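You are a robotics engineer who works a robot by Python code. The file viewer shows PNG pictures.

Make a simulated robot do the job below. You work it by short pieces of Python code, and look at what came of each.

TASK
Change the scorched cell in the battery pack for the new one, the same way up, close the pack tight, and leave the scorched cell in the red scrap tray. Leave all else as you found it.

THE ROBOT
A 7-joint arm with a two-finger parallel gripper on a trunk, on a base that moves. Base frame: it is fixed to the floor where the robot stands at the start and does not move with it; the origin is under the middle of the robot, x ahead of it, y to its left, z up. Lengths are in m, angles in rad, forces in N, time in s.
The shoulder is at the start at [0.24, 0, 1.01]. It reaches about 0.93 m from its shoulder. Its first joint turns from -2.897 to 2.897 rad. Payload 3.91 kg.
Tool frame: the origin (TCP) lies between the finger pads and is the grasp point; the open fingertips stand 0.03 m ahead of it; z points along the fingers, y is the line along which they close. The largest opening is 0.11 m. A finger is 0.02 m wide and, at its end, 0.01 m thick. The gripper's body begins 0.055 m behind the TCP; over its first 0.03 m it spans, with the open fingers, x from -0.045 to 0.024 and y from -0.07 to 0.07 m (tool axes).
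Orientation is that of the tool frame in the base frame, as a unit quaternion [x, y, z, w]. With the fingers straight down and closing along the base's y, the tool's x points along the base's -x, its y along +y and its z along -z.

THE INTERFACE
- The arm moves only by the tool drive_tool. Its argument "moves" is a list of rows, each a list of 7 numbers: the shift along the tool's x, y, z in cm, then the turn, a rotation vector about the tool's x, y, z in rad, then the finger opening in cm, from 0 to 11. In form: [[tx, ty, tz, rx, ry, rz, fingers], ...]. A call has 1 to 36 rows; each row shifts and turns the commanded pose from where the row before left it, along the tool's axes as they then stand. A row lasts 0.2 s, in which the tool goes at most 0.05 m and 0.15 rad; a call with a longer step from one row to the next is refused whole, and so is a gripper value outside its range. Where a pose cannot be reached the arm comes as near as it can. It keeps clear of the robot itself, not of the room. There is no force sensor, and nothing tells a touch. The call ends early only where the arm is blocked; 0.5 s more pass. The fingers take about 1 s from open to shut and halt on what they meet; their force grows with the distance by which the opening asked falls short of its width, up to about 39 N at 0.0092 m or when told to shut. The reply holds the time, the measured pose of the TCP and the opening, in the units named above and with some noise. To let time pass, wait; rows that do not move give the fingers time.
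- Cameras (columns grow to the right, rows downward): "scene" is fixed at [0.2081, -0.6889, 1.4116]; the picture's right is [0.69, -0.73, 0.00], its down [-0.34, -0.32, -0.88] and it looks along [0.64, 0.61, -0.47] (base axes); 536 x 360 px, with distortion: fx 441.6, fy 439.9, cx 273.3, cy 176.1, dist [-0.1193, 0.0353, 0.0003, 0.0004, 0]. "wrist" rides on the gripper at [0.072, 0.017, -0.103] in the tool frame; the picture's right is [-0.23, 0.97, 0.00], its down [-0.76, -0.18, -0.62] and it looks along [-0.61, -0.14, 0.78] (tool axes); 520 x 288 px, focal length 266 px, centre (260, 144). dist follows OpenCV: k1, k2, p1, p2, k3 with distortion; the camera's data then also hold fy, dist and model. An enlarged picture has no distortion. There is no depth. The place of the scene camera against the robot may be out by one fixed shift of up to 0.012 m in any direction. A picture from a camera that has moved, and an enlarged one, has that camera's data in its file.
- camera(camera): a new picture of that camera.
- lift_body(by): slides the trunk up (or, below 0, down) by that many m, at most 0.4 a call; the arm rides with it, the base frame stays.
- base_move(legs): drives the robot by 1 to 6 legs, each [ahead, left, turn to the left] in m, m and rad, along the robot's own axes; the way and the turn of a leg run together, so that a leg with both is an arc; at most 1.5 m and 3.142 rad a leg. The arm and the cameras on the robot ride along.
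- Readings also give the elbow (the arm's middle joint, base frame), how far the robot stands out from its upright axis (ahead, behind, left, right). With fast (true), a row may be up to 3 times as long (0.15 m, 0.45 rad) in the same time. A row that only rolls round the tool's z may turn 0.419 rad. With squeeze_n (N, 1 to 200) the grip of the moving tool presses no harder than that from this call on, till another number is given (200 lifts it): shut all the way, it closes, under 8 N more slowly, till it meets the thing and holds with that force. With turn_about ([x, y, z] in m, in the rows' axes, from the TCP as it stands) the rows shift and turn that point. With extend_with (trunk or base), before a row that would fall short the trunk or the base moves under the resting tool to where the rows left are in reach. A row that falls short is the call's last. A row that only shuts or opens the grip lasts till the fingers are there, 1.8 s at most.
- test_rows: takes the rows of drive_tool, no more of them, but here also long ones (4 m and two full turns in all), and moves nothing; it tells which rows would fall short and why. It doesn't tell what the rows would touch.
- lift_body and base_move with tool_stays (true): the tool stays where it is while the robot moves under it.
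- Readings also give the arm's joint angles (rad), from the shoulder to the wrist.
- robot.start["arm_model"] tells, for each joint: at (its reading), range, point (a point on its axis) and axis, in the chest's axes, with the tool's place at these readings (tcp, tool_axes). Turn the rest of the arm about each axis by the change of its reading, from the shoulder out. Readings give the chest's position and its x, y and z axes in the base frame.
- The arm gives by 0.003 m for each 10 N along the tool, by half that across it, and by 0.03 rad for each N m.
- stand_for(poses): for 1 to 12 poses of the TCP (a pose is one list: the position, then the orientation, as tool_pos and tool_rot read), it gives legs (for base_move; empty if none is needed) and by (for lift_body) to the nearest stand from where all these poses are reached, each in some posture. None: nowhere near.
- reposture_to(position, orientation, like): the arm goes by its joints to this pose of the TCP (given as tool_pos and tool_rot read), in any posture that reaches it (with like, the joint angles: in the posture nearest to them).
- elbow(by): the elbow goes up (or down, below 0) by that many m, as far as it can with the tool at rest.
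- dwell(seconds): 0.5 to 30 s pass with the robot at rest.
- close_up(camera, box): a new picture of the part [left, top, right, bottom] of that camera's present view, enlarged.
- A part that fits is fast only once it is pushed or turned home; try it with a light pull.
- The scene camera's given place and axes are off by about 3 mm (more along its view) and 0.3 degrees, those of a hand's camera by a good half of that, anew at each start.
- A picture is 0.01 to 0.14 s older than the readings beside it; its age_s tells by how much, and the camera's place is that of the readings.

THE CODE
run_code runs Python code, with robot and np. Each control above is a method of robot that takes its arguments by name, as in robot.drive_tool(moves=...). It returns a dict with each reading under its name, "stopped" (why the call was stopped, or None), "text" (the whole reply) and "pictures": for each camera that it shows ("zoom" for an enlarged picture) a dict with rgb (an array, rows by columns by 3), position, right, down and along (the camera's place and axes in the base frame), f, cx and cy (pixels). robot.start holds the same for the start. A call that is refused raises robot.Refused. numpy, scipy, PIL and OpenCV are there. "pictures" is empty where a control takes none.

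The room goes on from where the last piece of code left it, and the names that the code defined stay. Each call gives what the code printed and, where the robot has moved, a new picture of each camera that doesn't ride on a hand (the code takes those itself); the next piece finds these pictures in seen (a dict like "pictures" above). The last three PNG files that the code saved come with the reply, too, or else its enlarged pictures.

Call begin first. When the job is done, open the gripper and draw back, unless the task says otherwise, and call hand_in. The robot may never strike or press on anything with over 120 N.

Request:
begin()

```text
The code runs in /workdir/runs/start0.
t: 0.0
tool_pos: [0.4318, -0.2827, 1.1158]
tool_rot: [0.0, 1.0, 0.0, 0.0]
opening: 0.1101
joint angles: [-0.197, 2.039, 0.965, 1.955, 0.88, 1.878, 1.124]
elbow: [0.5494, 0.0337, 1.1887]
trunk travel left (down, up): [-0.525, 0.157]
robot x, y, heading: [0.0001, -0.0011, 0.005]
stands out: [0.629, 0.34, 0.34, 0.353]
chest position: [0.1409, -0.0007, 1.0093]
chest axes: [[1.0, 0.0, 0.0], [0.0, 1.0, 0.0], [0.0, 0.0, 1.0]]
at 0 s; pictures: scene
```

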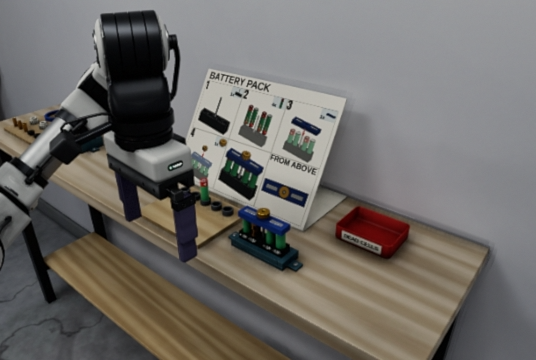

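```python
from PIL import Image
import cv2
print(robot.start.keys())
print(robot.start['arm_model'])
def sv(p,name,s=1):
    im=Image.fromarray(p['rgb'])
    if s!=1: im=im.resize((int(im.width*s),int(im.height*s)),Image.LANCZOS)
    im.save(name)
r=robot.close_up(camera='scene',box=[180,60,360,240]); print(r['text']); z1=r['pictures']['zoom']; sv(z1,'a.png'); print({k:v for k,v in z1.items() if k!='rgb'}, z1['rgb'].shape)
r=robot.close_up(camera='scene',box=[220,190,320,280]); z2=r['pictures']['zoom']; sv(z2,'b.png')
r=robot.camera(camera='wrist'); w=r['pictures']['wrist']; sv(w,'c.png',2); print({k:v for k,v in w.items() if k!='rgb'})
```

```text
dict_keys(['stopped', 'text', 't', 'tool_pos', 'tool_rot', 'opening', 'joint angles', 'elbow', 'trunk travel left (down, up)', 'robot x, y, heading', 'stands out', 'chest position', 'chest axes', 'pictures', 'arm_model'])
{'at': [-0.19652, 2.03837, 0.96604, 1.95425, 0.8793, 1.87763, 1.12417], 'range': [[-2.86234, 2.86234], [-1.15192, 2.16421], [-2.56563, 2.56563], [0.03491, 2.56563], [-2.86234, 2.86234], [-2.00713, 2.00713], [-3.00197, 3.00197]], 'point': [[0.1, 0.0, 0.1], [0.1, 0.0, 0.0], [0.1945, 0.0188, 0.0487], [0.412, 0.0325, 0.1802], [0.392, -0.0721, 0.2364], [0.2913, -0.2826, 0.3104], [0.2912, -0.2826, 0.2404]], 'axis': [[0.0, 0.0, -1.0], [0.1953, -0.9807, 0.0], [0.8755, 0.1744, 0.4507], [0.4747, -0.4852, -0.7343], [-0.4116, -0.8599, 0.3021], [0.902, -0.4317, 0.0], [0.0, -0.0001, -1.0]], 'slides': [False, False, False, False, False, False, False], 'tcp': [0.2912, -0.2826, 0.1054], 'tool_axes': [[-1.0, -0.0002, 0.0], [-0.0002, 1.0, -0.0001], [0.0, -0.0001, -1.0]]}
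1.95 times; it has an f, cx and cy of its own
{'position': array([ 0.2081, -0.6889,  1.4116]), 'right': array([ 0.6864, -0.7272,  0.    ]), 'down': array([-0.3424, -0.3232, -0.8822]), 'along': array([ 0.6416,  0.6056, -0.4708]), 'f': 862.9, 'cx': 274.5, 'cy': 230.8, 'age_s': 0.088} (357, 536, 3)
{'position': array([ 0.3597, -0.2655,  1.2184]), 'right': array([ 2.269e-01,  9.739e-01, -6.000e-04]), 'down': array([ 0.7616, -0.1769,  0.6234]), 'along': array([ 0.6071, -0.1419, -0.7819]), 'f': 266.0, 'cx': 260.0, 'cy': 144.0, 'age_s': 0.098}
at 0 s; pictures: a.png, b.png, c.png
```

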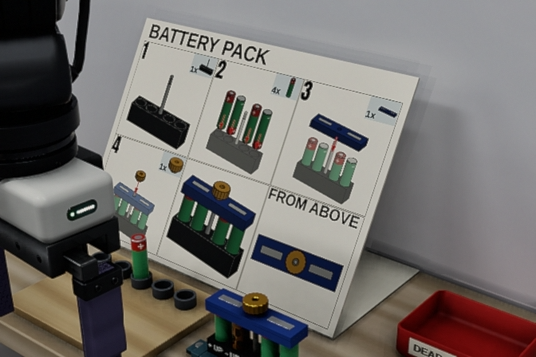

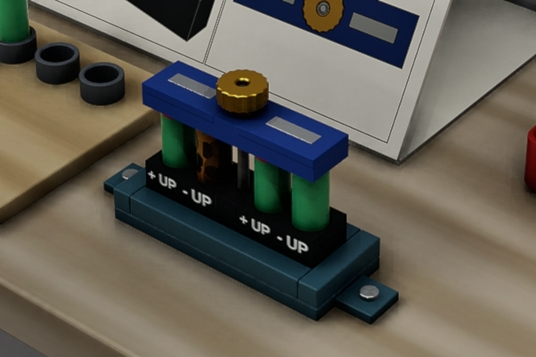

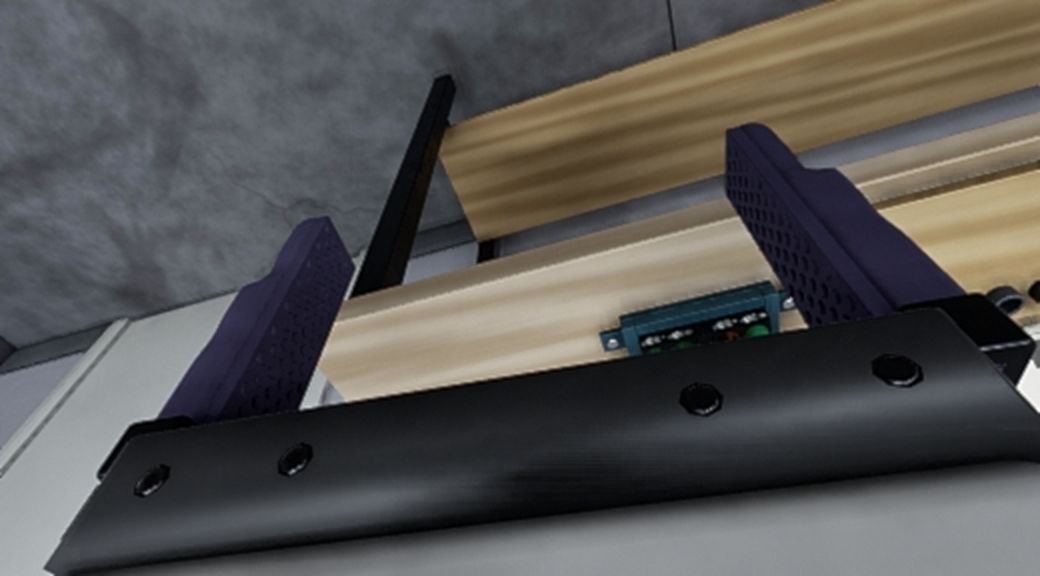

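```python
r=robot.close_up(camera='scene',box=[195,65,345,165]); sv(r['pictures']['zoom'],'a.png',2)
r=robot.close_up(camera='scene',box=[180,130,330,230]); sv(r['pictures']['zoom'],'b.png',2)
r=robot.close_up(camera='scene',box=[170,165,260,225]); sv(r['pictures']['zoom'],'c.png',2)
```

```text
at 0 s; pictures: a.png, b.png, c.png
```

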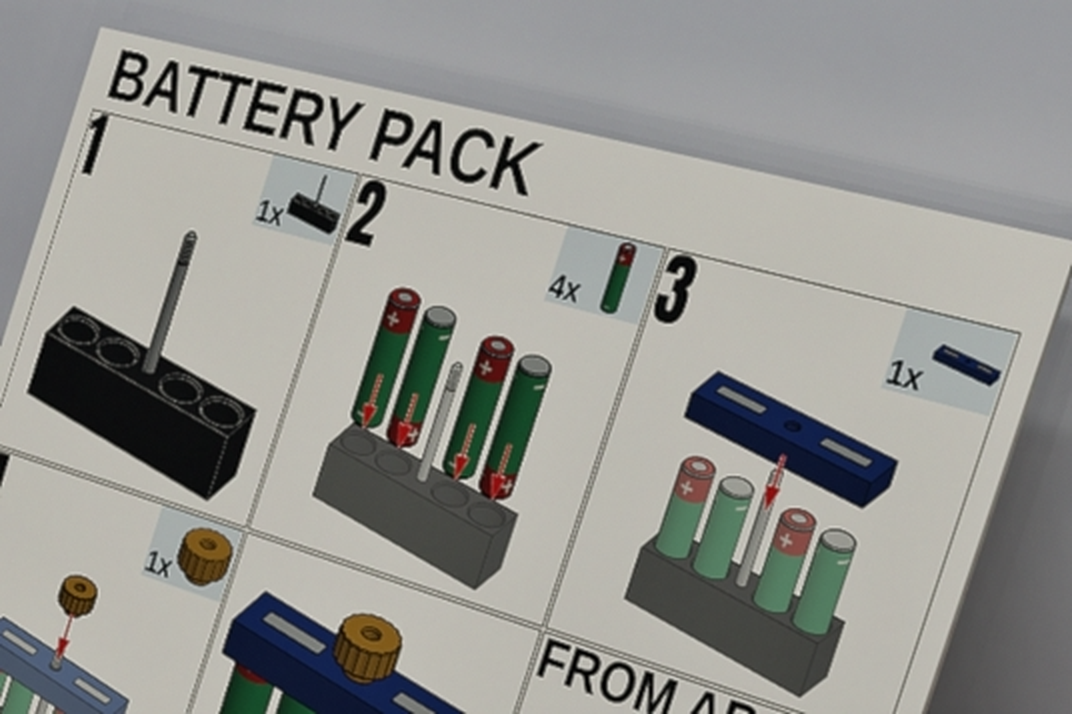

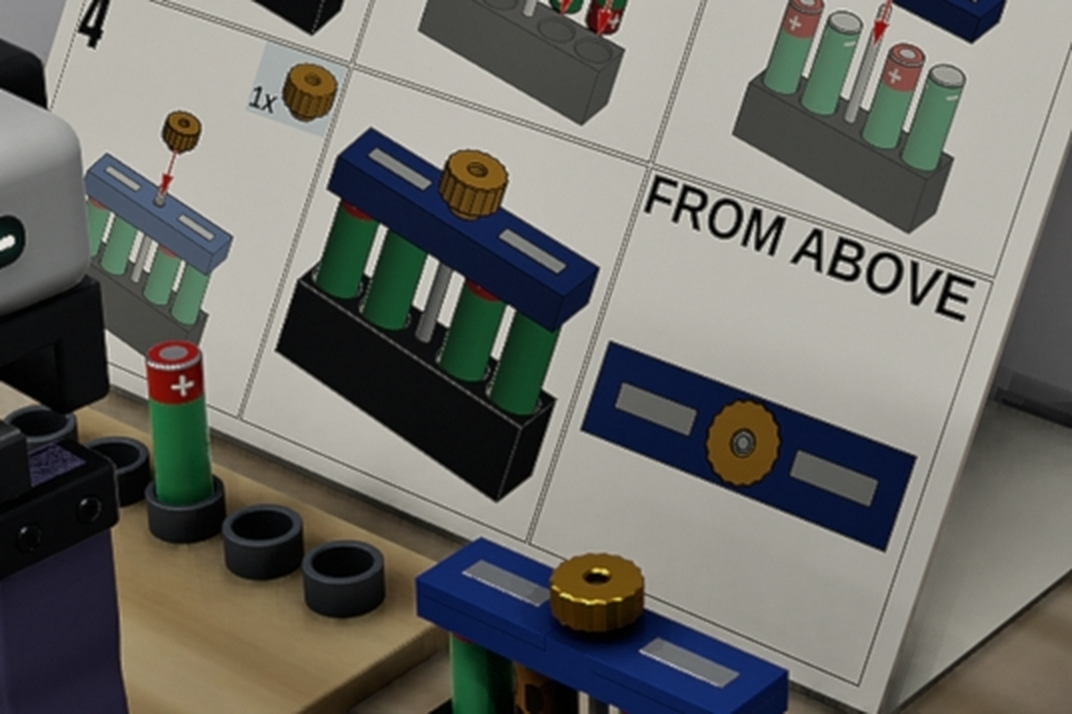

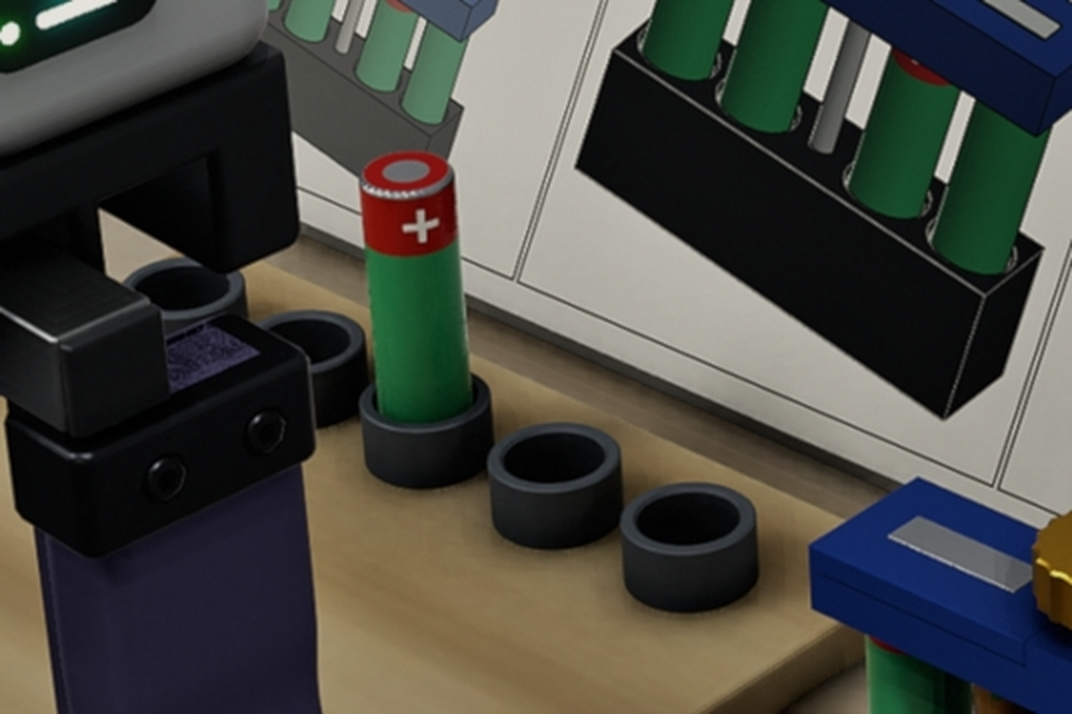

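```python
from scipy.spatial.transform import Rotation as Rot
np.set_printoptions(precision=4,suppress=True,linewidth=150)
def ray(p,u,v):
    if 'dist' in p and p.get('dist') is not None:
        K=np.array([[p['f'],0,p['cx']],[0,p.get('fy',p['f']),p['cy']],[0,0,1]])
        x,y=cv2.undistortPoints(np.array([[[u,v]]],float),K,np.array(p['dist'],float))[0,0]
    else:
        x=(u-p['cx'])/p['f']; y=(v-p['cy'])/p['f']
    d=np.array(p['along'])+x*np.array(p['right'])+y*np.array(p['down'])
    return np.array(p['position'],float),d/np.linalg.norm(d)
def tri(obs):
    A=np.zeros((3,3));b=np.zeros(3);rs=[ray(*o) for o in obs]
    for o,d in rs:
        M=np.eye(3)-np.outer(d,d);A+=M;b+=M@o
    X=np.linalg.solve(A,b)
    return X,np.array([np.linalg.norm(np.cross(X-o,d)) for o,d in rs])
def onz(p,u,v,z):
    o,d=ray(p,u,v); return o+d*(z-o[2])/d[2]
def proj(p,X):
    d=np.array(X)-p['position']; z=d@p['along']
    return np.array([p['cx']+p['f']*(d@p['right'])/z,p['cy']+p['f']*(d@p['down'])/z])
print(tri([(z2,369,292),(w,306,171.5)]))
print(tri([(z2,129,174),(w,394,150.5)]))
s0=robot.start['pictures']['scene']; print({k:v for k,v in s0.items() if k!='rgb'})
```

```text
(array([ 0.7231, -0.2613,  0.8608]), array([0.0014, 0.0014]))
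(array([ 0.706 , -0.1049,  0.8626]), array([0.0022, 0.0022]))
{'position': array([ 0.2081, -0.6889,  1.4116]), 'right': array([ 0.6864, -0.7272,  0.    ]), 'down': array([-0.3424, -0.3232, -0.8822]), 'along': array([ 0.6416,  0.6056, -0.4708]), 'f': 441.6, 'cx': 273.3, 'cy': 176.1, 'fy': 439.9, 'dist': array([-0.1193,  0.0353,  0.0003,  0.0004,  0.    ]), 'model': 'radial', 'age_s': 0.088}
at 0 s; pictures: none, as the robot has not moved
```

```python
S={'last':robot.start,'open':11.0}
def pose():
    r=S['last']; return np.array(r['tool_pos'],float),Rot.from_quat(r['tool_rot'])
S['cp'],S['cR']=np.array([0.4318,-0.2827,1.1158]),Rot.from_quat([0,1,0,0])
DOWN=Rot.from_quat([0,1,0,0])
def Rz(deg): return Rot.from_euler('z',deg,degrees=True)
def mkrows(p0,R0,p1,R1,op,step=0.03,rstep=0.12):
    rv=(R0.inv()*R1).as_rotvec()
    n=max(1,int(np.ceil(max(np.linalg.norm(p1-p0)/step,np.linalg.norm(rv)/rstep)-1e-9)))
    rows=[]
    for i in range(n):
        Ri=R0*Rot.from_rotvec(rv*i/n)
        rows.append([float(x) for x in list(Ri.inv().apply((p1-p0)/n)*100)+list(rv/n)+[op]])
    return rows
def rep(r):
    p,R=np.array(r['tool_pos']),Rot.from_quat(r['tool_rot'])
    print('t',r['t'],'pos',p,'err mm',(p-S['cp'])*1000,'rot err deg',np.degrees((R*S['cR'].inv()).as_rotvec()).round(2),'open',r['opening'],'stop',r['stopped'],'q',r['joint angles'])
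def go(p=None,R=None,op=None,step=0.03,rstep=0.12,quiet=False,**kw):
    p1=S['cp'].copy() if p is None else np.array(p,float)
    R1=S['cR'] if R is None else R
    if op is not None: S['open']=op
    rows=mkrows(S['cp'],S['cR'],p1,R1,S['open'],step,rstep)
    for i in range(0,len(rows),36):
        r=robot.drive_tool(moves=rows[i:i+36],**kw); S['last']=r
        if r['stopped']:
            print('STOPPED',r['text']); S['cp'],S['cR']=pose(); return r
    S['cp'],S['cR']=p1,R1
    if not quiet: rep(r)
    return r
def wrist(name=None,s=2):
    r=robot.camera(camera='wrist'); S['last']=r; p=r['pictures']['wrist']
    if name: sv(p,name,s)
    return p
def zoom(cam,box,name=None,s=2):
    r=robot.close_up(camera=cam,box=[int(b) for b in box]); S['last']=r; p=r['pictures']['zoom']
    if name: sv(p,name,s)
    return p
for u,v in [(242,82)]:
    o,d=ray(z2,u,v); 
    for z in [0.93,0.94,0.95,0.96,0.97]: print(z,onz(z2,u,v,z))
r=go([0.62,-0.2,1.11]); print(r['text'])
w1=wrist('a.png')
```

```text
0.93 [ 0.7418 -0.1574  0.93  ]
0.94 [ 0.7307 -0.1685  0.94  ]
0.95 [ 0.7196 -0.1795  0.95  ]
0.96 [ 0.7085 -0.1906  0.96  ]
0.97 [ 0.6975 -0.2016  0.97  ]
t 1.9 pos [ 0.6197 -0.1992  1.1089] err mm [-0.3  0.8 -1.1] rot err deg [0.   0.11 0.  ] open 0.1101 stop None q [-0.469, 1.958, 1.077, 1.705, 1.079, 1.963, 1.707]
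t: 1.9
tool_pos: [0.6197, -0.1992, 1.1089]
tool_rot: [0.0, 1.0, 0.0, -0.001]
opening: 0.1101
joint angles: [-0.469, 1.958, 1.077, 1.705, 1.079, 1.963, 1.707]
elbow: [0.5445, 0.1216, 1.1619]
joints allow a turn about the tool's z of: [1.222, -4.712]
trunk travel left (down, up): [-0.525, 0.157]
robot x, y, heading: [0.0001, -0.0011, 0.005]
stands out: [0.666, 0.34, 0.34, 0.34]
chest position: [0.1405, -0.0007, 1.01]
chest axes: [[1.0, 0.0, 0.0001], [0.0, 1.0, 0.0], [-0.0001, 0.0, 1.0]]
at 2 s; pictures: scene, a.png
```

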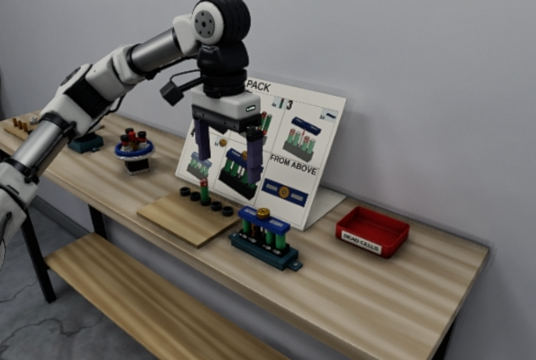

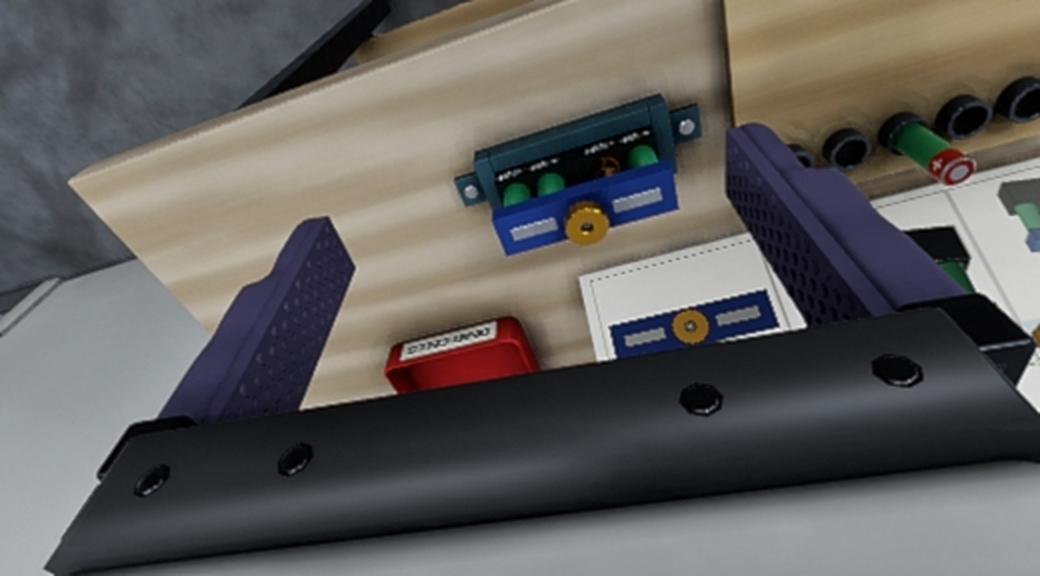

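```python
wa=zoom('wrist',[215,35,365,135],'a.png')
wb=zoom('wrist',[380,25,520,110],'b.png')
sa=zoom('scene',[130,165,250,255],'c.png')
print({k:v for k,v in wa.items() if k!='rgb'},wa['rgb'].shape)
```

```text
{'position': array([ 0.5479, -0.1832,  1.2113]), 'right': array([ 0.228 ,  0.9737, -0.001 ]), 'down': array([ 0.7618, -0.1778,  0.6228]), 'along': array([ 0.6063, -0.1428, -0.7824]), 'f': 766.1, 'cx': 173.6, 'cy': 313.9, 'age_s': 0.079} (288, 520, 3)
at 2 s; pictures: a.png, b.png, c.png
```

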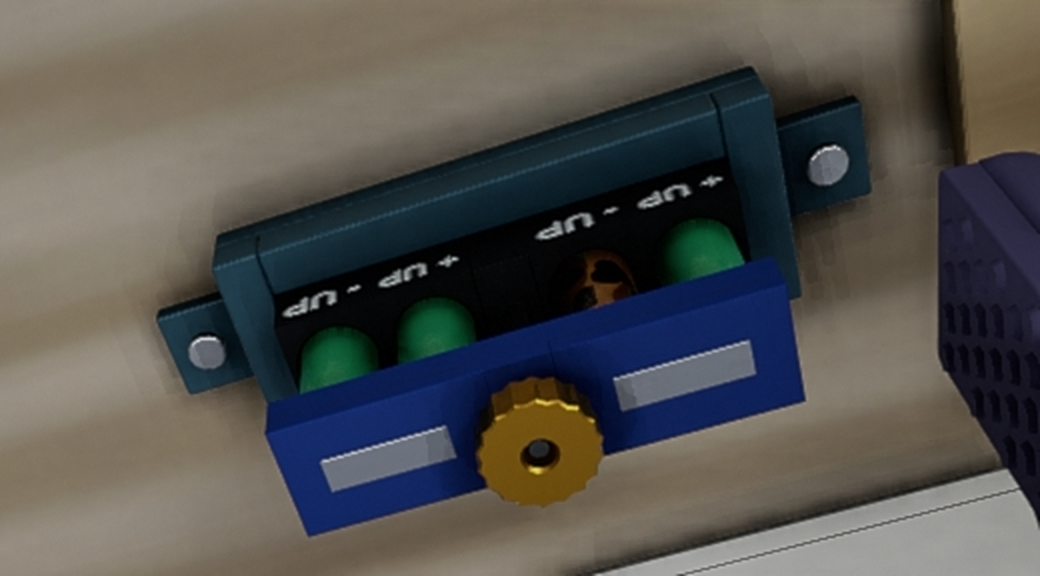

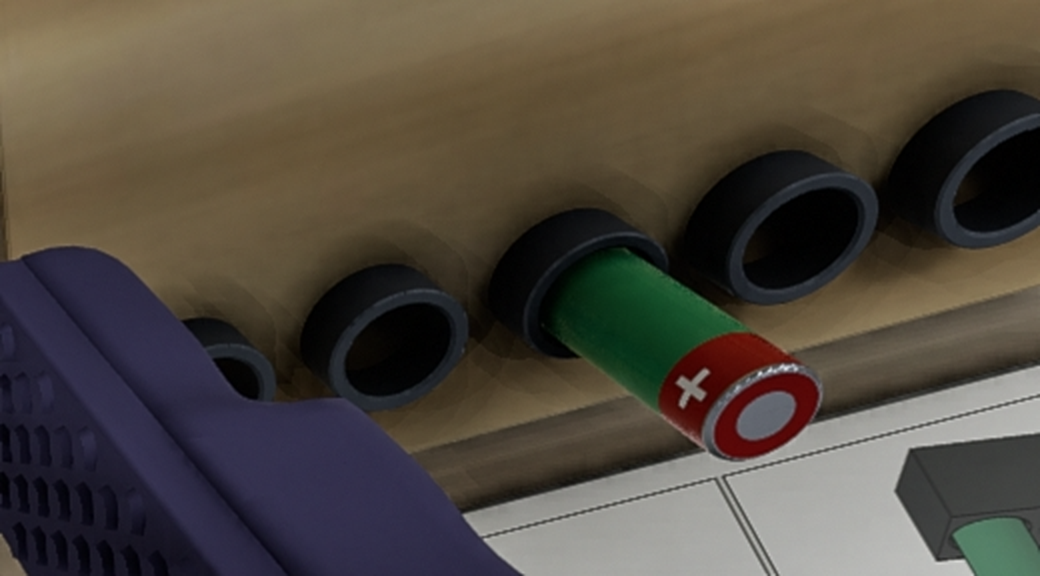

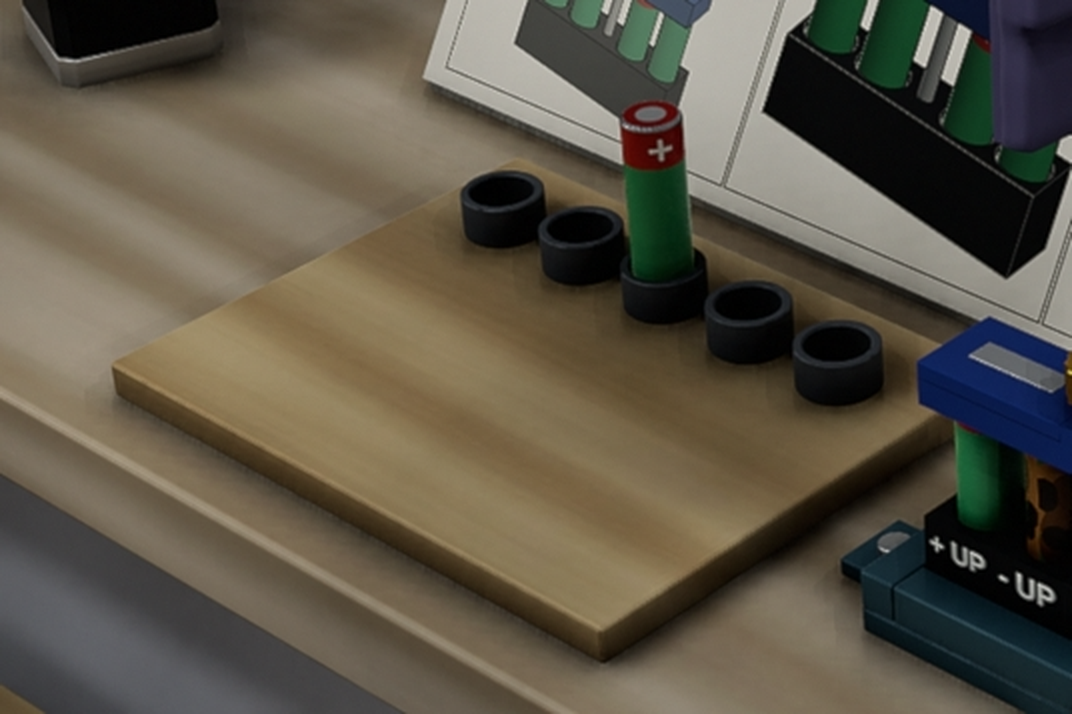

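```python
def h(u,v): return ((u+0.5)/2-0.5,(v+0.5)/2-0.5)
print('nut',tri([(wa,*h(540,455)),(z2,242,82)]))
print('bolt R',tri([(wa,*h(207,352)),(z2,369,292)]))
print('bolt L',tri([(wa,*h(828,165)),(z2,129,174)]))
print('cell top',tri([(wb,*h(766,416)),(sa,*h(652,113))]))
print('ring2',tri([(wb,*h(398,350)),(sa,*h(750,300))]))
print('ring4',tri([(wb,*h(803,235)),(sa,*h(581,224))]))
B0,_=tri([(w1,*h(581,276)),(z1,333,337)]);print('board br',B0,_)
print('board bl',onz(sa,*h(424,78),B0[2]))
BL=onz(sa,*h(424,78),B0[2]); ax=(BL-B0)/np.linalg.norm(BL-B0)
o,d=ray(z1,418,76); t=((B0-o)@ax)/(d@ax); print('board tr',o+t*d)
for n,(u,v) in dict(a=(113,366),b=(602,633),c=(517,159)).items(): print(n,onz(sa,*h(u,v),0.862))
for n,(a,b) in dict(fl=((786,282),(142,83)),fr=((266,432),(312,159)),br=((309,536),(348,133)),bl=((805,399),(179,60))).items(): print('lid',n,tri([(wa,*h(*a)),(z2,*b)]))
```

```text
nut (array([ 0.7146, -0.1836,  0.9535]), array([0.0008, 0.0008]))
bolt R (array([ 0.7232, -0.2615,  0.8622]), array([0.0004, 0.0004]))
bolt L (array([ 0.707 , -0.106 ,  0.8652]), array([0.0004, 0.0004]))
cell top (array([0.7364, 0.026 , 0.9365]), array([0.0002, 0.0002]))
ring2 (array([ 0.7406, -0.0077,  0.8853]), array([0.0004, 0.0004]))
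ring4 (array([0.732 , 0.06  , 0.8875]), array([0.0001, 0.0001]))
board br [ 0.8223 -0.1961  0.8583] [0.0019 0.0019]
board bl [0.7857 0.2203 0.8583]
board tr [ 0.9696 -0.1832  1.1203]
a [0.6117 0.1304 0.862 ]
b [ 0.6303 -0.0772  0.862 ]
c [0.7693 0.1453 0.862 ]
lid fl (array([ 0.6956, -0.1316,  0.9392]), array([0.0006, 0.0006]))
lid fr (array([ 0.706 , -0.238 ,  0.9384]), array([0.0009, 0.0009]))
lid br (array([ 0.734 , -0.2358,  0.9381]), array([0.0011, 0.0011]))
lid bl (array([ 0.7231, -0.1293,  0.9391]), array([0.001, 0.001]))
at 2 s; pictures: none, as the robot has not moved
```

```python
for i in range(4):
    r=robot.camera(camera='wrist'); p=r['pictures']['wrist']; R=Rot.from_quat(r['tool_rot'])
    print(r['tool_pos'],r['tool_rot'],R.inv().apply(p['position']-np.array(r['tool_pos'])),R.inv().apply(p['along']),R.inv().apply(p['right']))
NUT=np.array([0.7146,-0.1836,0.9535]); YAW=5.7
r=go([0.70,-0.1836,1.03],Rz(YAW)*DOWN)
w2=wrist('a.png')
```

```text
Traceback (most recent call last):
  File "code7", line 2, in <module>
    r=robot.camera(camera='wrist'); p=r['pictures']['wrist']; R=Rot.from_quat(r['tool_rot'])
                                                                              ~^^^^^^^^^^^^
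KeyError: 'tool_rot'
at 2 s; pictures: none, as the robot has not moved
```

```python
print(r.keys(), r['text'])
def wrist(name=None,s=2):
    r=robot.camera(camera='wrist'); p=r['pictures']['wrist']; p['tp'],p['tR']=S['cp'].copy(),S['cR']
    if name: sv(p,name,s)
    return p
def zoom(cam,box,name=None,s=2):
    r=robot.close_up(camera=cam,box=[int(b) for b in box]); p=r['pictures']['zoom']; p['tp'],p['tR']=S['cp'].copy(),S['cR']
    if name: sv(p,name,s)
    return p
for i in range(4):
    p=wrist(); print(p['position'],p['along'],p['right'])
for i in range(4):
    r=robot.dwell(seconds=0.5); S['last']=r; print(r['tool_pos'],r['tool_rot'])
NUT=np.array([0.7146,-0.1836,0.9535]); YAW=5.7
r=go([0.70,-0.1836,1.03],Rz(YAW)*DOWN)
w2=wrist('a.png')
```

```text
dict_keys(['stopped', 'text', 'taken', 'pictures']) taken
[ 0.5479 -0.1832  1.2113] [ 0.6063 -0.1428 -0.7824] [ 0.228   0.9737 -0.001 ]
[ 0.5479 -0.1832  1.2113] [ 0.6063 -0.1428 -0.7824] [ 0.228   0.9737 -0.001 ]
[ 0.5479 -0.1832  1.2113] [ 0.6063 -0.1428 -0.7824] [ 0.228   0.9737 -0.001 ]
[ 0.5479 -0.1832  1.2113] [ 0.6063 -0.1428 -0.7824] [ 0.228   0.9737 -0.001 ]
[0.6193, -0.1993, 1.1086] [0.0, 1.0, 0.0, 0.0]
[0.6203, -0.1997, 1.1096] [0.0, 1.0, 0.0, 0.0]
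[0.6204, -0.1997, 1.1096] [0.0, 1.0, 0.0, 0.0]
[0.6203, -0.1997, 1.1096] [0.0, 1.0, 0.0, 0.0]
t 5.1 pos [ 0.699  -0.1834  1.0309] err mm [-1.   0.2  0.9] rot err deg [-0.24  0.22  0.03] open 0.1101 stop None q [-0.496, 1.88, 1.272, 1.637, 1.227, 1.829, 1.805]
at 5 s; pictures: scene, a.png
```

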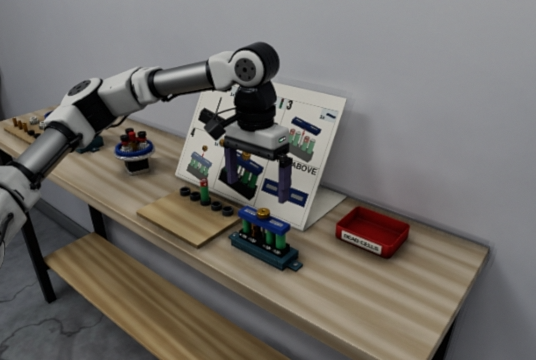

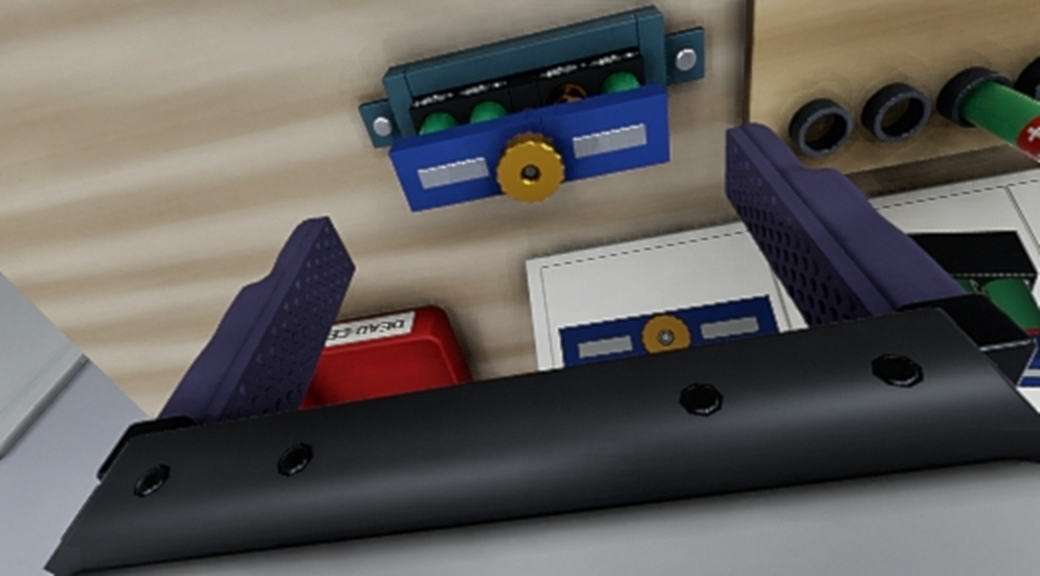

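```python
def settle(t=0.8,quiet=True):
    r=robot.dwell(seconds=t); S['last']=r
    if not quiet: rep(r)
    return r
def zat(X,half=40,name=None,cam='wrist',s=2,base=None):
    b=base if base is not None else wrist()
    u,v=proj(b,X); W,H=(520,288) if cam=='wrist' else (536,360)
    hw=half*W/H
    l=int(np.clip(u-hw,0,W-2*hw)); t=int(np.clip(v-half,0,H-2*half))
    return zoom(cam,[l,t,l+2*hw,t+2*half],name,s)
def sheet(ps,name,cols=2,s=1):
    ims=[p['rgb'] if isinstance(p,dict) else p for p in ps]
    H=max(i.shape[0] for i in ims);W=max(i.shape[1] for i in ims)
    rows=(len(ims)+cols-1)//cols
    out=np.zeros((rows*H,cols*W,3),np.uint8)
    for k,i in enumerate(ims): out[k//cols*H:k//cols*H+i.shape[0],k%cols*W:k%cols*W+i.shape[1]]=i
    sv({'rgb':out},name,s)
views=[]
for yaw,z,back in [(YAW,1.0,0.0),(YAW-50,1.0,0.0),(YAW+60,1.0,0.0),(YAW+120,1.0,0.0),(YAW+180,1.0,0),(YAW+180,1.07,0.03),(YAW+90,1.07,0.04),(YAW,1.04,0.05)]:
    R=Rz(yaw)*DOWN
    go(np.array([NUT[0],NUT[1],z])+R.apply([back,0,0]),R,rstep=0.14,quiet=True); r=settle(1.0,False)
    b=wrist(); zz=zat(NUT-[0,0,0.015],half=60,base=b); zz['meas']=pose()
    zn=zat(NUT,half=26,base=b)
    views.append((b,zz,zn))
sheet([v[1] for v in views],'a.png'); sheet([v[2] for v in views],'b.png')
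```

```text
t 7.0 pos [ 0.7159 -0.1834  1.001 ] err mm [1.3 0.2 1. ] rot err deg [-0.23  0.1   0.03] open 0.1101 stop None q [-0.489, 1.84, 1.321, 1.63, 1.279, 1.792, 1.831]
t 9.8 pos [ 0.7138 -0.1843  0.9987] err mm [-0.8 -0.7 -1.3] rot err deg [-0.17  0.19 -0.11] open 0.1101 stop None q [-0.482, 1.826, 1.304, 1.63, 1.288, 1.813, 2.698]
t 13.9 pos [ 0.7141 -0.1847  0.9996] err mm [-0.5 -1.1 -0.4] rot err deg [0.1  0.06 0.12] open 0.1101 stop None q [-0.511, 1.972, 1.435, 1.628, 1.161, 1.676, 0.827]
t 16.9 pos [ 0.7142 -0.1826  0.9993] err mm [-0.4  1.  -0.7] rot err deg [0.05 0.1  0.04] open 0.1101 stop None q [-0.515, 1.977, 1.442, 1.632, 1.154, 1.665, -0.216]
t 19.8 pos [ 0.714  -0.1834  0.9996] err mm [-0.6  0.2 -0.4] rot err deg [-0.23 -0.01  0.14] open 0.1101 stop None q [-0.517, 1.983, 1.449, 1.634, 1.148, 1.655, -1.262]
t 21.8 pos [ 0.7436 -0.1799  1.0693] err mm [-0.8517  0.7204 -0.7   ] rot err deg [-0.23 -0.01  0.14] open 0.1101 stop None q [-0.447, 2.056, 1.419, 1.4, 1.105, 1.782, -1.141]
t 25.6 pos [ 0.7181 -0.2232  1.0685] err mm [-0.4728  0.2022 -1.5   ] rot err deg [-0.   -0.    0.21] open 0.1101 stop None q [-0.34, 1.934, 1.274, 1.429, 1.234, 1.897, 0.267]
t 29.3 pos [ 0.6643 -0.1875  1.0396] err mm [-0.5472  1.066  -0.4   ] rot err deg [ 0.23 -0.1   0.37] open 0.1101 stop None q [-0.501, 1.864, 1.203, 1.733, 1.21, 1.873, 1.695]
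at 29 s; pictures: scene, a.png, b.png
```

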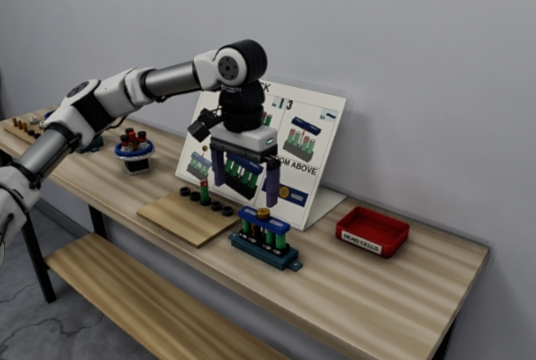

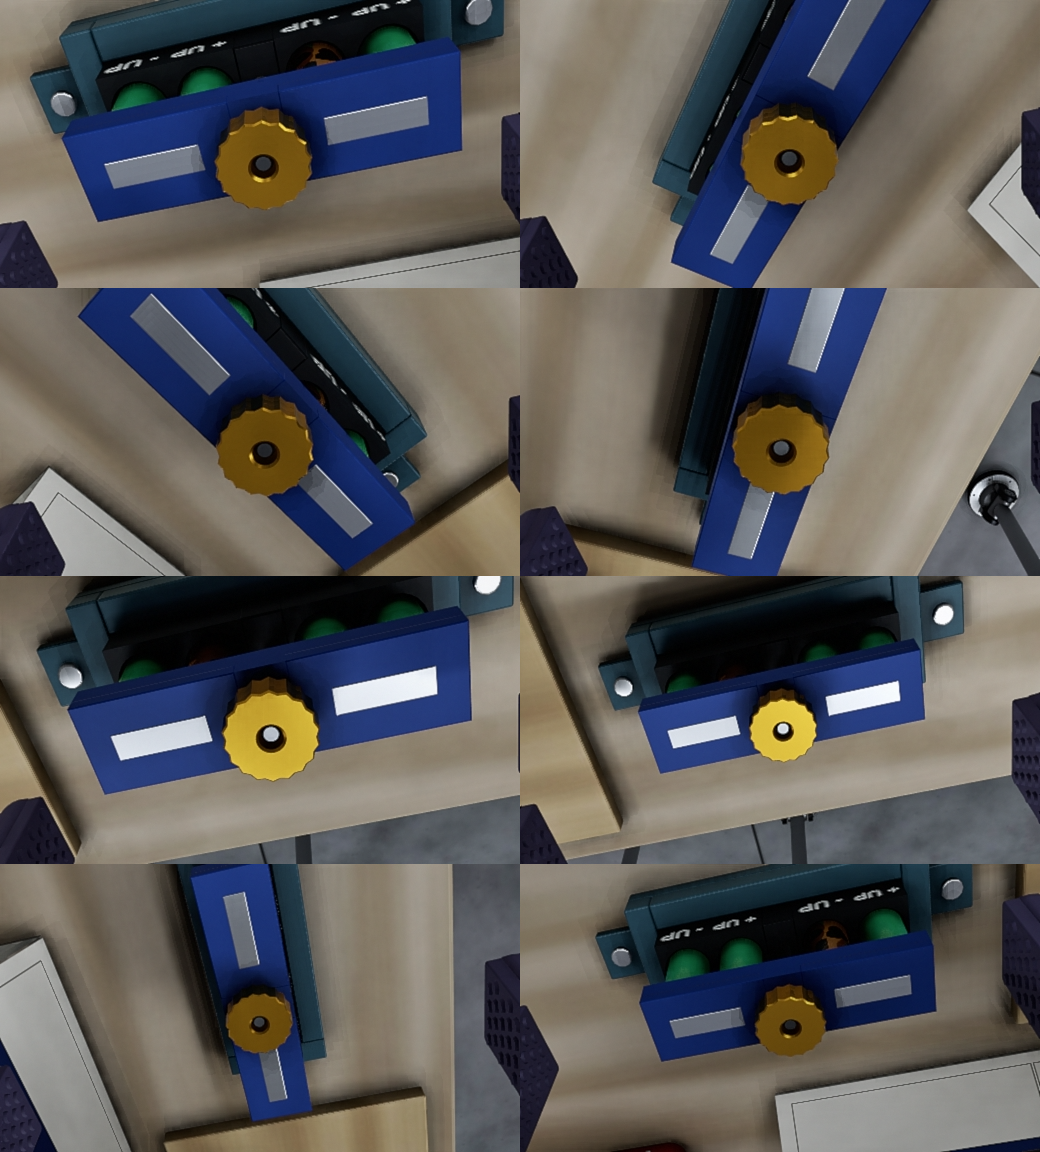

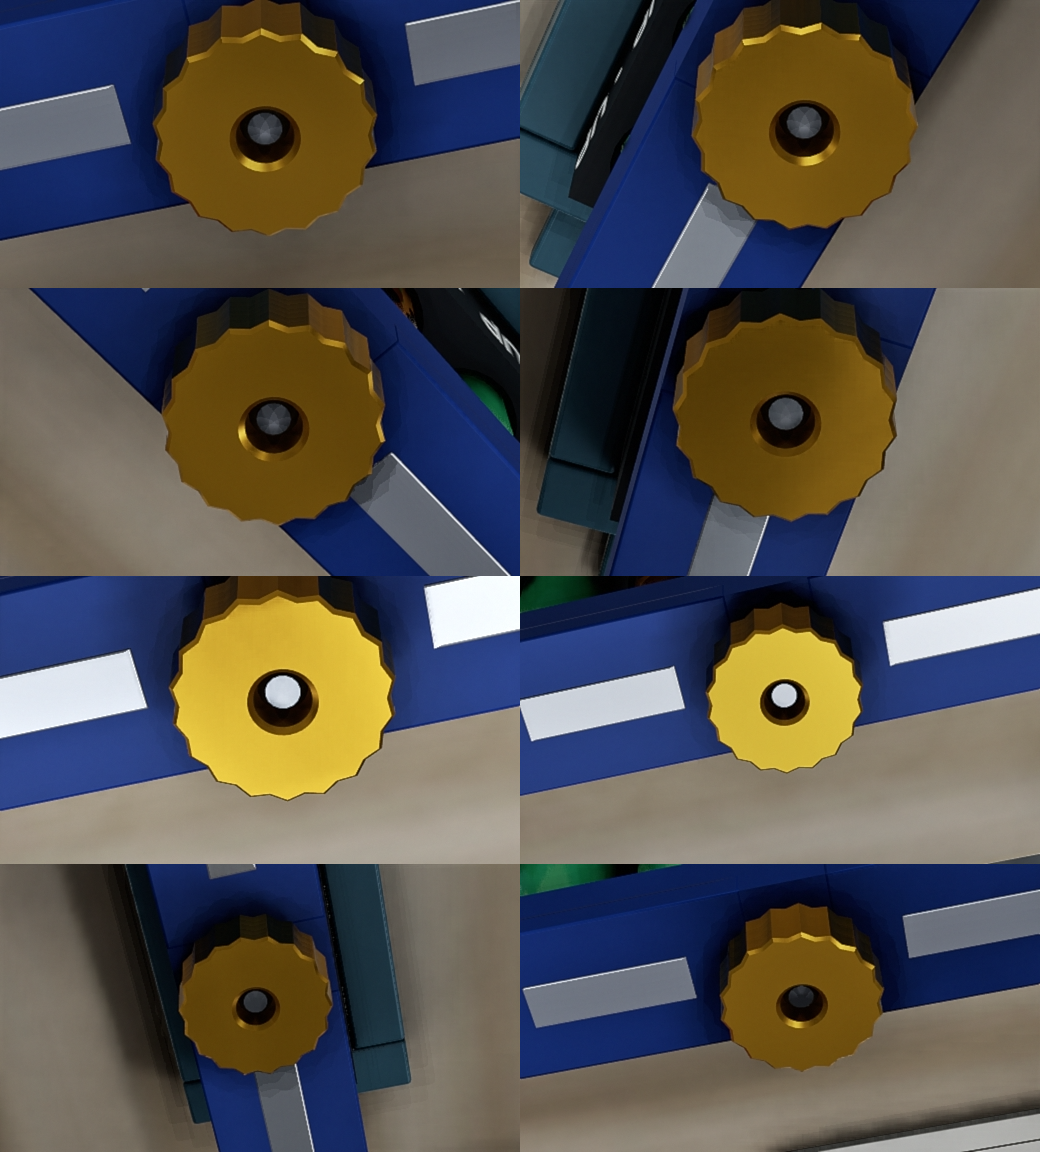

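```python
from scipy.optimize import least_squares
obs=[]
def T(k,u,v): return (u-520*(k%2),v-288*(k//2))
for k,uv in enumerate([(265,138),(804.5,132),(273.5,428.5),(785.5,423.5),(283,702),(785,702),(255.5,1008),(802,1006)]): obs.append(('nut',k,views[k][2],T(k,*uv)))
for k,uv in enumerate([(265,128),(804,122),(273,418),(786,413.5),(282.5,692),(784,695.5),(255.5,1001)]): obs.append(('rod',k,views[k][2],T(k,*uv)))
for k,dd in {0:dict(fr=(64,138),br=(98,221),bl=(461,150),fl=(460,57),bR=(63,103),bL=(479,10)),1:dict(fr=(671,262)),2:dict(br=(79,316),bl=(346,571),fl=(413,524)),
 4:dict(bl=(69,708),fl=(105,794),fr=(471,719),br=(469,621),bL=(70,676),bR=(487,582)),5:dict(bl=(639,711),fl=(661,773),fr=(924,718),br=(920,651),bL=(623,687),bR=(943,615)),
 6:dict(br=(191,877),bl=(253,1120),fl=(312,1109)),7:dict(fr=(640,1001),br=(661,1061),bl=(936,1010),fl=(933,945),bR=(621,957),bL=(953,888))}.items():
    for n,uv in dd.items(): obs.append((n,k,views[k][1],T(k,*uv)))
def corr(p,m):
    C=np.array([p['right'],p['down'],p['along']]).T
    U,_,Vt=np.linalg.svd(C); C=U@Vt
    q=dict(p); q['position']=np.array(p['position'])+C@m[:3]
    C2=C@Rot.from_rotvec(m[3:6]).as_matrix(); q['right'],q['down'],q['along']=C2.T
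    return q
def BA(obs,sp=0.0003,sr=0.001):
    names=sorted(set(o[0] for o in obs)); nv=max(o[1] for o in obs)+1
    X0=np.array([tri([(o[2],*o[3]) for o in obs if o[0]==n])[0] for n in names])
    def f(x):
        m=x[:6]; X=x[6:6+3*len(names)].reshape(-1,3); e=x[6+3*len(names):].reshape(-1,6)
        res=[(proj(corr(o[2],m+e[o[1]]),X[names.index(o[0])])-o[3])/0.8 for o in obs]
        return np.concatenate(res+[m[:3]/0.002,m[3:]/0.004,(e[:,:3]/sp).ravel(),(e[:,3:]/sr).ravel()])
    s=least_squares(f,np.concatenate([np.zeros(6),X0.ravel(),np.zeros(6*nv)]),x_scale=0.001)
    x=s.x; cov=np.linalg.inv(s.jac.T@s.jac); sd=np.sqrt(np.diag(cov))
    print('cost',s.cost*2,'n',2*len(obs),'rms px',np.sqrt(np.mean((s.fun[:2*len(obs)]*0.8)**2)))
    print('mount',x[:3]*1000,np.degrees(x[3:6]),'sd',sd[:3]*1000,np.degrees(sd[3:6]))
    P={n:x[6+3*i:9+3*i] for i,n in enumerate(names)}
    for i,n in enumerate(names): print(n,P[n],X0[i],sd[6+3*i:9+3*i]*1000)
    print(x[6+3*len(names):].reshape(-1,6)*1000)
    return x[:6],P
M,P=BA(obs)
for v in views:
    tp,tR=v[1]['meas']; p=v[1]
    print(tR.inv().apply(p['position']-tp),tR.inv().apply(p['along']),tR.inv().apply(p['right']))
```

```text
cost 116.02972473343299 n 92 rms px 0.6167996778790681
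mount [-1.2898 -0.1814 -0.863 ] [0.186  0.0105 0.1422] sd [0.3566 1.3582 1.6211] [0.1302 0.1271 0.1637]
bL [ 0.7087 -0.1037  0.8564] [ 0.7083 -0.1051  0.8602] [0.3659 0.5818 2.7338]
bR [ 0.7223 -0.2625  0.8575] [ 0.7224 -0.2614  0.8617] [0.3536 0.5721 2.7204]
bl [ 0.7247 -0.1277  0.9326] [ 0.724  -0.1284  0.9352] [0.2866 0.4048 2.3458]
br [ 0.7341 -0.2369  0.9332] [ 0.7337 -0.2359  0.9359] [0.2814 0.3771 2.3277]
fl [ 0.6975 -0.1303  0.9334] [ 0.6971 -0.131   0.9359] [0.2784 0.3963 2.3442]
fr [ 0.7068 -0.2391  0.9324] [ 0.7072 -0.2385  0.9345] [0.2674 0.3979 2.3379]
nut [ 0.7157 -0.1834  0.9479] [ 0.7154 -0.1832  0.9502] [0.145  0.142  2.2773]
rod [ 0.7157 -0.1834  0.9453] [ 0.7154 -0.1836  0.9478] [0.146  0.1432 2.2867]
[[ 0.8667  0.2071 -0.3672 -0.1938  1.9623 -0.4132]
 [ 0.0392  0.326   0.1515 -0.5271  0.1285  0.1335]
 [-0.2125 -0.1672  0.2342  0.5516 -0.7805  0.0124]
 [ 0.1104 -0.3493 -0.0793  0.6952  0.2035  0.0474]
 [-0.947  -0.2554 -0.105   0.5703 -1.6906 -0.6865]
 [ 0.1626  0.3909 -0.0746 -1.0721  0.4825  0.22  ]
 [ 0.7042 -0.2145 -0.1057  0.4505  1.6794  0.6993]
 [-0.7527  0.0582  0.3268 -0.2716 -1.9737  0.1422]]
[ 0.0741  0.0151 -0.1009] [-0.6085 -0.1412  0.7809] [-0.2257  0.9742  0.0002]
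[ 0.0731  0.0165 -0.1034] [-0.6059 -0.1399  0.7831] [-0.2251  0.9743 -0.0001]
[ 0.0731  0.0175 -0.1035] [-0.6075 -0.1423  0.7815] [-0.2275  0.9738  0.0006]
[ 0.0739  0.018  -0.1039] [-0.6072 -0.1407  0.7821] [-0.2263  0.9741 -0.0005]
[ 0.0723  0.0193 -0.1021] [-0.6081 -0.1424  0.781 ] [-0.2286  0.9735 -0.0005]
[ 0.0724  0.0182 -0.1025] [-0.6069 -0.144   0.7817] [-0.2293  0.9733  0.0012]
[ 0.0732  0.0162 -0.1041] [-0.6067 -0.1421  0.7822] [-0.2287  0.9735 -0.0005]
[ 0.0728  0.0164 -0.1035] [-0.6071 -0.1398  0.7822] [-0.226   0.9742 -0.0013]
at 29 s; pictures: none, as the robot has not moved
```

```python
for v in views:
    p=v[1]; tp,tR=p['tp'],p['tR']
    print(tR.inv().apply(p['position']-tp),tR.inv().apply(p['along']),tR.inv().apply(p['right']), (v[0]['position']-p['position'])*1000)
for i in range(10):
    r=settle(0.5); p=wrist(); print(r['tool_pos'],r['tool_rot'],r['joint angles'],p['position'],p['along'])
```

```text
[ 0.0726  0.0155 -0.102 ] [-0.6069 -0.1439  0.7817] [-0.2252  0.9744  0.0045] [0. 0. 0.]
[ 0.0731  0.016  -0.1021] [-0.6054 -0.1446  0.7827] [-0.227   0.9738  0.0043] [0. 0. 0.]
[ 0.0745  0.0172 -0.103 ] [-0.6086 -0.1397  0.7811] [-0.2254  0.9743 -0.0013] [0. 0. 0.]
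[ 0.0731  0.0176 -0.1031] [-0.6087 -0.1395  0.7811] [-0.2256  0.9742 -0.0018] [0. 0. 0.]
[ 0.0718  0.0184 -0.1018] [-0.6086 -0.1377  0.7814] [-0.2262  0.9741 -0.0044] [0. 0. 0.]
[ 0.0717  0.0168 -0.1019] [-0.6074 -0.1393  0.7821] [-0.2268  0.9739 -0.0027] [0. 0. 0.]
[ 0.073   0.0164 -0.1026] [-0.6072 -0.1398  0.7822] [-0.2251  0.9744 -0.0005] [0. 0. 0.]
[ 0.0736  0.0167 -0.103 ] [-0.6097 -0.1328  0.7814] [-0.2197  0.9756 -0.0056] [0. 0. 0.]
[0.6643, -0.1875, 1.0396] [-0.053, 0.999, 0.002, 0.001] [-0.501, 1.864, 1.203, 1.733, 1.21, 1.873, 1.695] [ 0.59   -0.1793  1.143 ] [ 0.6199 -0.0717 -0.7814]
[0.6643, -0.1875, 1.0396] [-0.053, 0.999, 0.002, 0.001] [-0.501, 1.864, 1.203, 1.733, 1.21, 1.873, 1.695] [ 0.59   -0.1793  1.143 ] [ 0.6199 -0.0716 -0.7814]
[0.6643, -0.1875, 1.0396] [-0.053, 0.999, 0.002, 0.001] [-0.501, 1.864, 1.203, 1.733, 1.21, 1.873, 1.695] [ 0.59   -0.1792  1.143 ] [ 0.6199 -0.0717 -0.7814]
[0.6643, -0.1875, 1.0396] [-0.053, 0.999, 0.002, 0.001] [-0.501, 1.864, 1.203, 1.733, 1.21, 1.873, 1.695] [ 0.59   -0.1792  1.143 ] [ 0.6199 -0.0716 -0.7814]
[0.6643, -0.1875, 1.0396] [-0.053, 0.999, 0.002, 0.001] [-0.501, 1.864, 1.203, 1.733, 1.21, 1.873, 1.695] [ 0.59   -0.1792  1.143 ] [ 0.6199 -0.0716 -0.7814]
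[0.6643, -0.1874, 1.0396] [-0.053, 0.999, 0.002, 0.001] [-0.501, 1.864, 1.203, 1.733, 1.21, 1.873, 1.695] [ 0.5901 -0.1792  1.143 ] [ 0.6199 -0.0716 -0.7814]
[0.6643, -0.1875, 1.0396] [-0.053, 0.999, 0.002, 0.001] [-0.501, 1.864, 1.203, 1.733, 1.21, 1.873, 1.695] [ 0.59   -0.1792  1.143 ] [ 0.6199 -0.0717 -0.7814]
[0.6643, -0.1875, 1.0396] [-0.053, 0.999, 0.002, 0.001] [-0.501, 1.864, 1.203, 1.733, 1.21, 1.873, 1.695] [ 0.59   -0.1793  1.143 ] [ 0.6199 -0.0716 -0.7814]
[0.6643, -0.1875, 1.0396] [-0.053, 0.999, 0.002, 0.001] [-0.501, 1.864, 1.203, 1.733, 1.21, 1.873, 1.695] [ 0.59   -0.1792  1.143 ] [ 0.6199 -0.0716 -0.7814]
[0.6643, -0.1875, 1.0396] [-0.053, 0.999, 0.002, 0.001] [-0.501, 1.864, 1.203, 1.733, 1.21, 1.873, 1.695] [ 0.59   -0.1792  1.143 ] [ 0.6199 -0.0716 -0.7814]
at 34 s; pictures: scene
```

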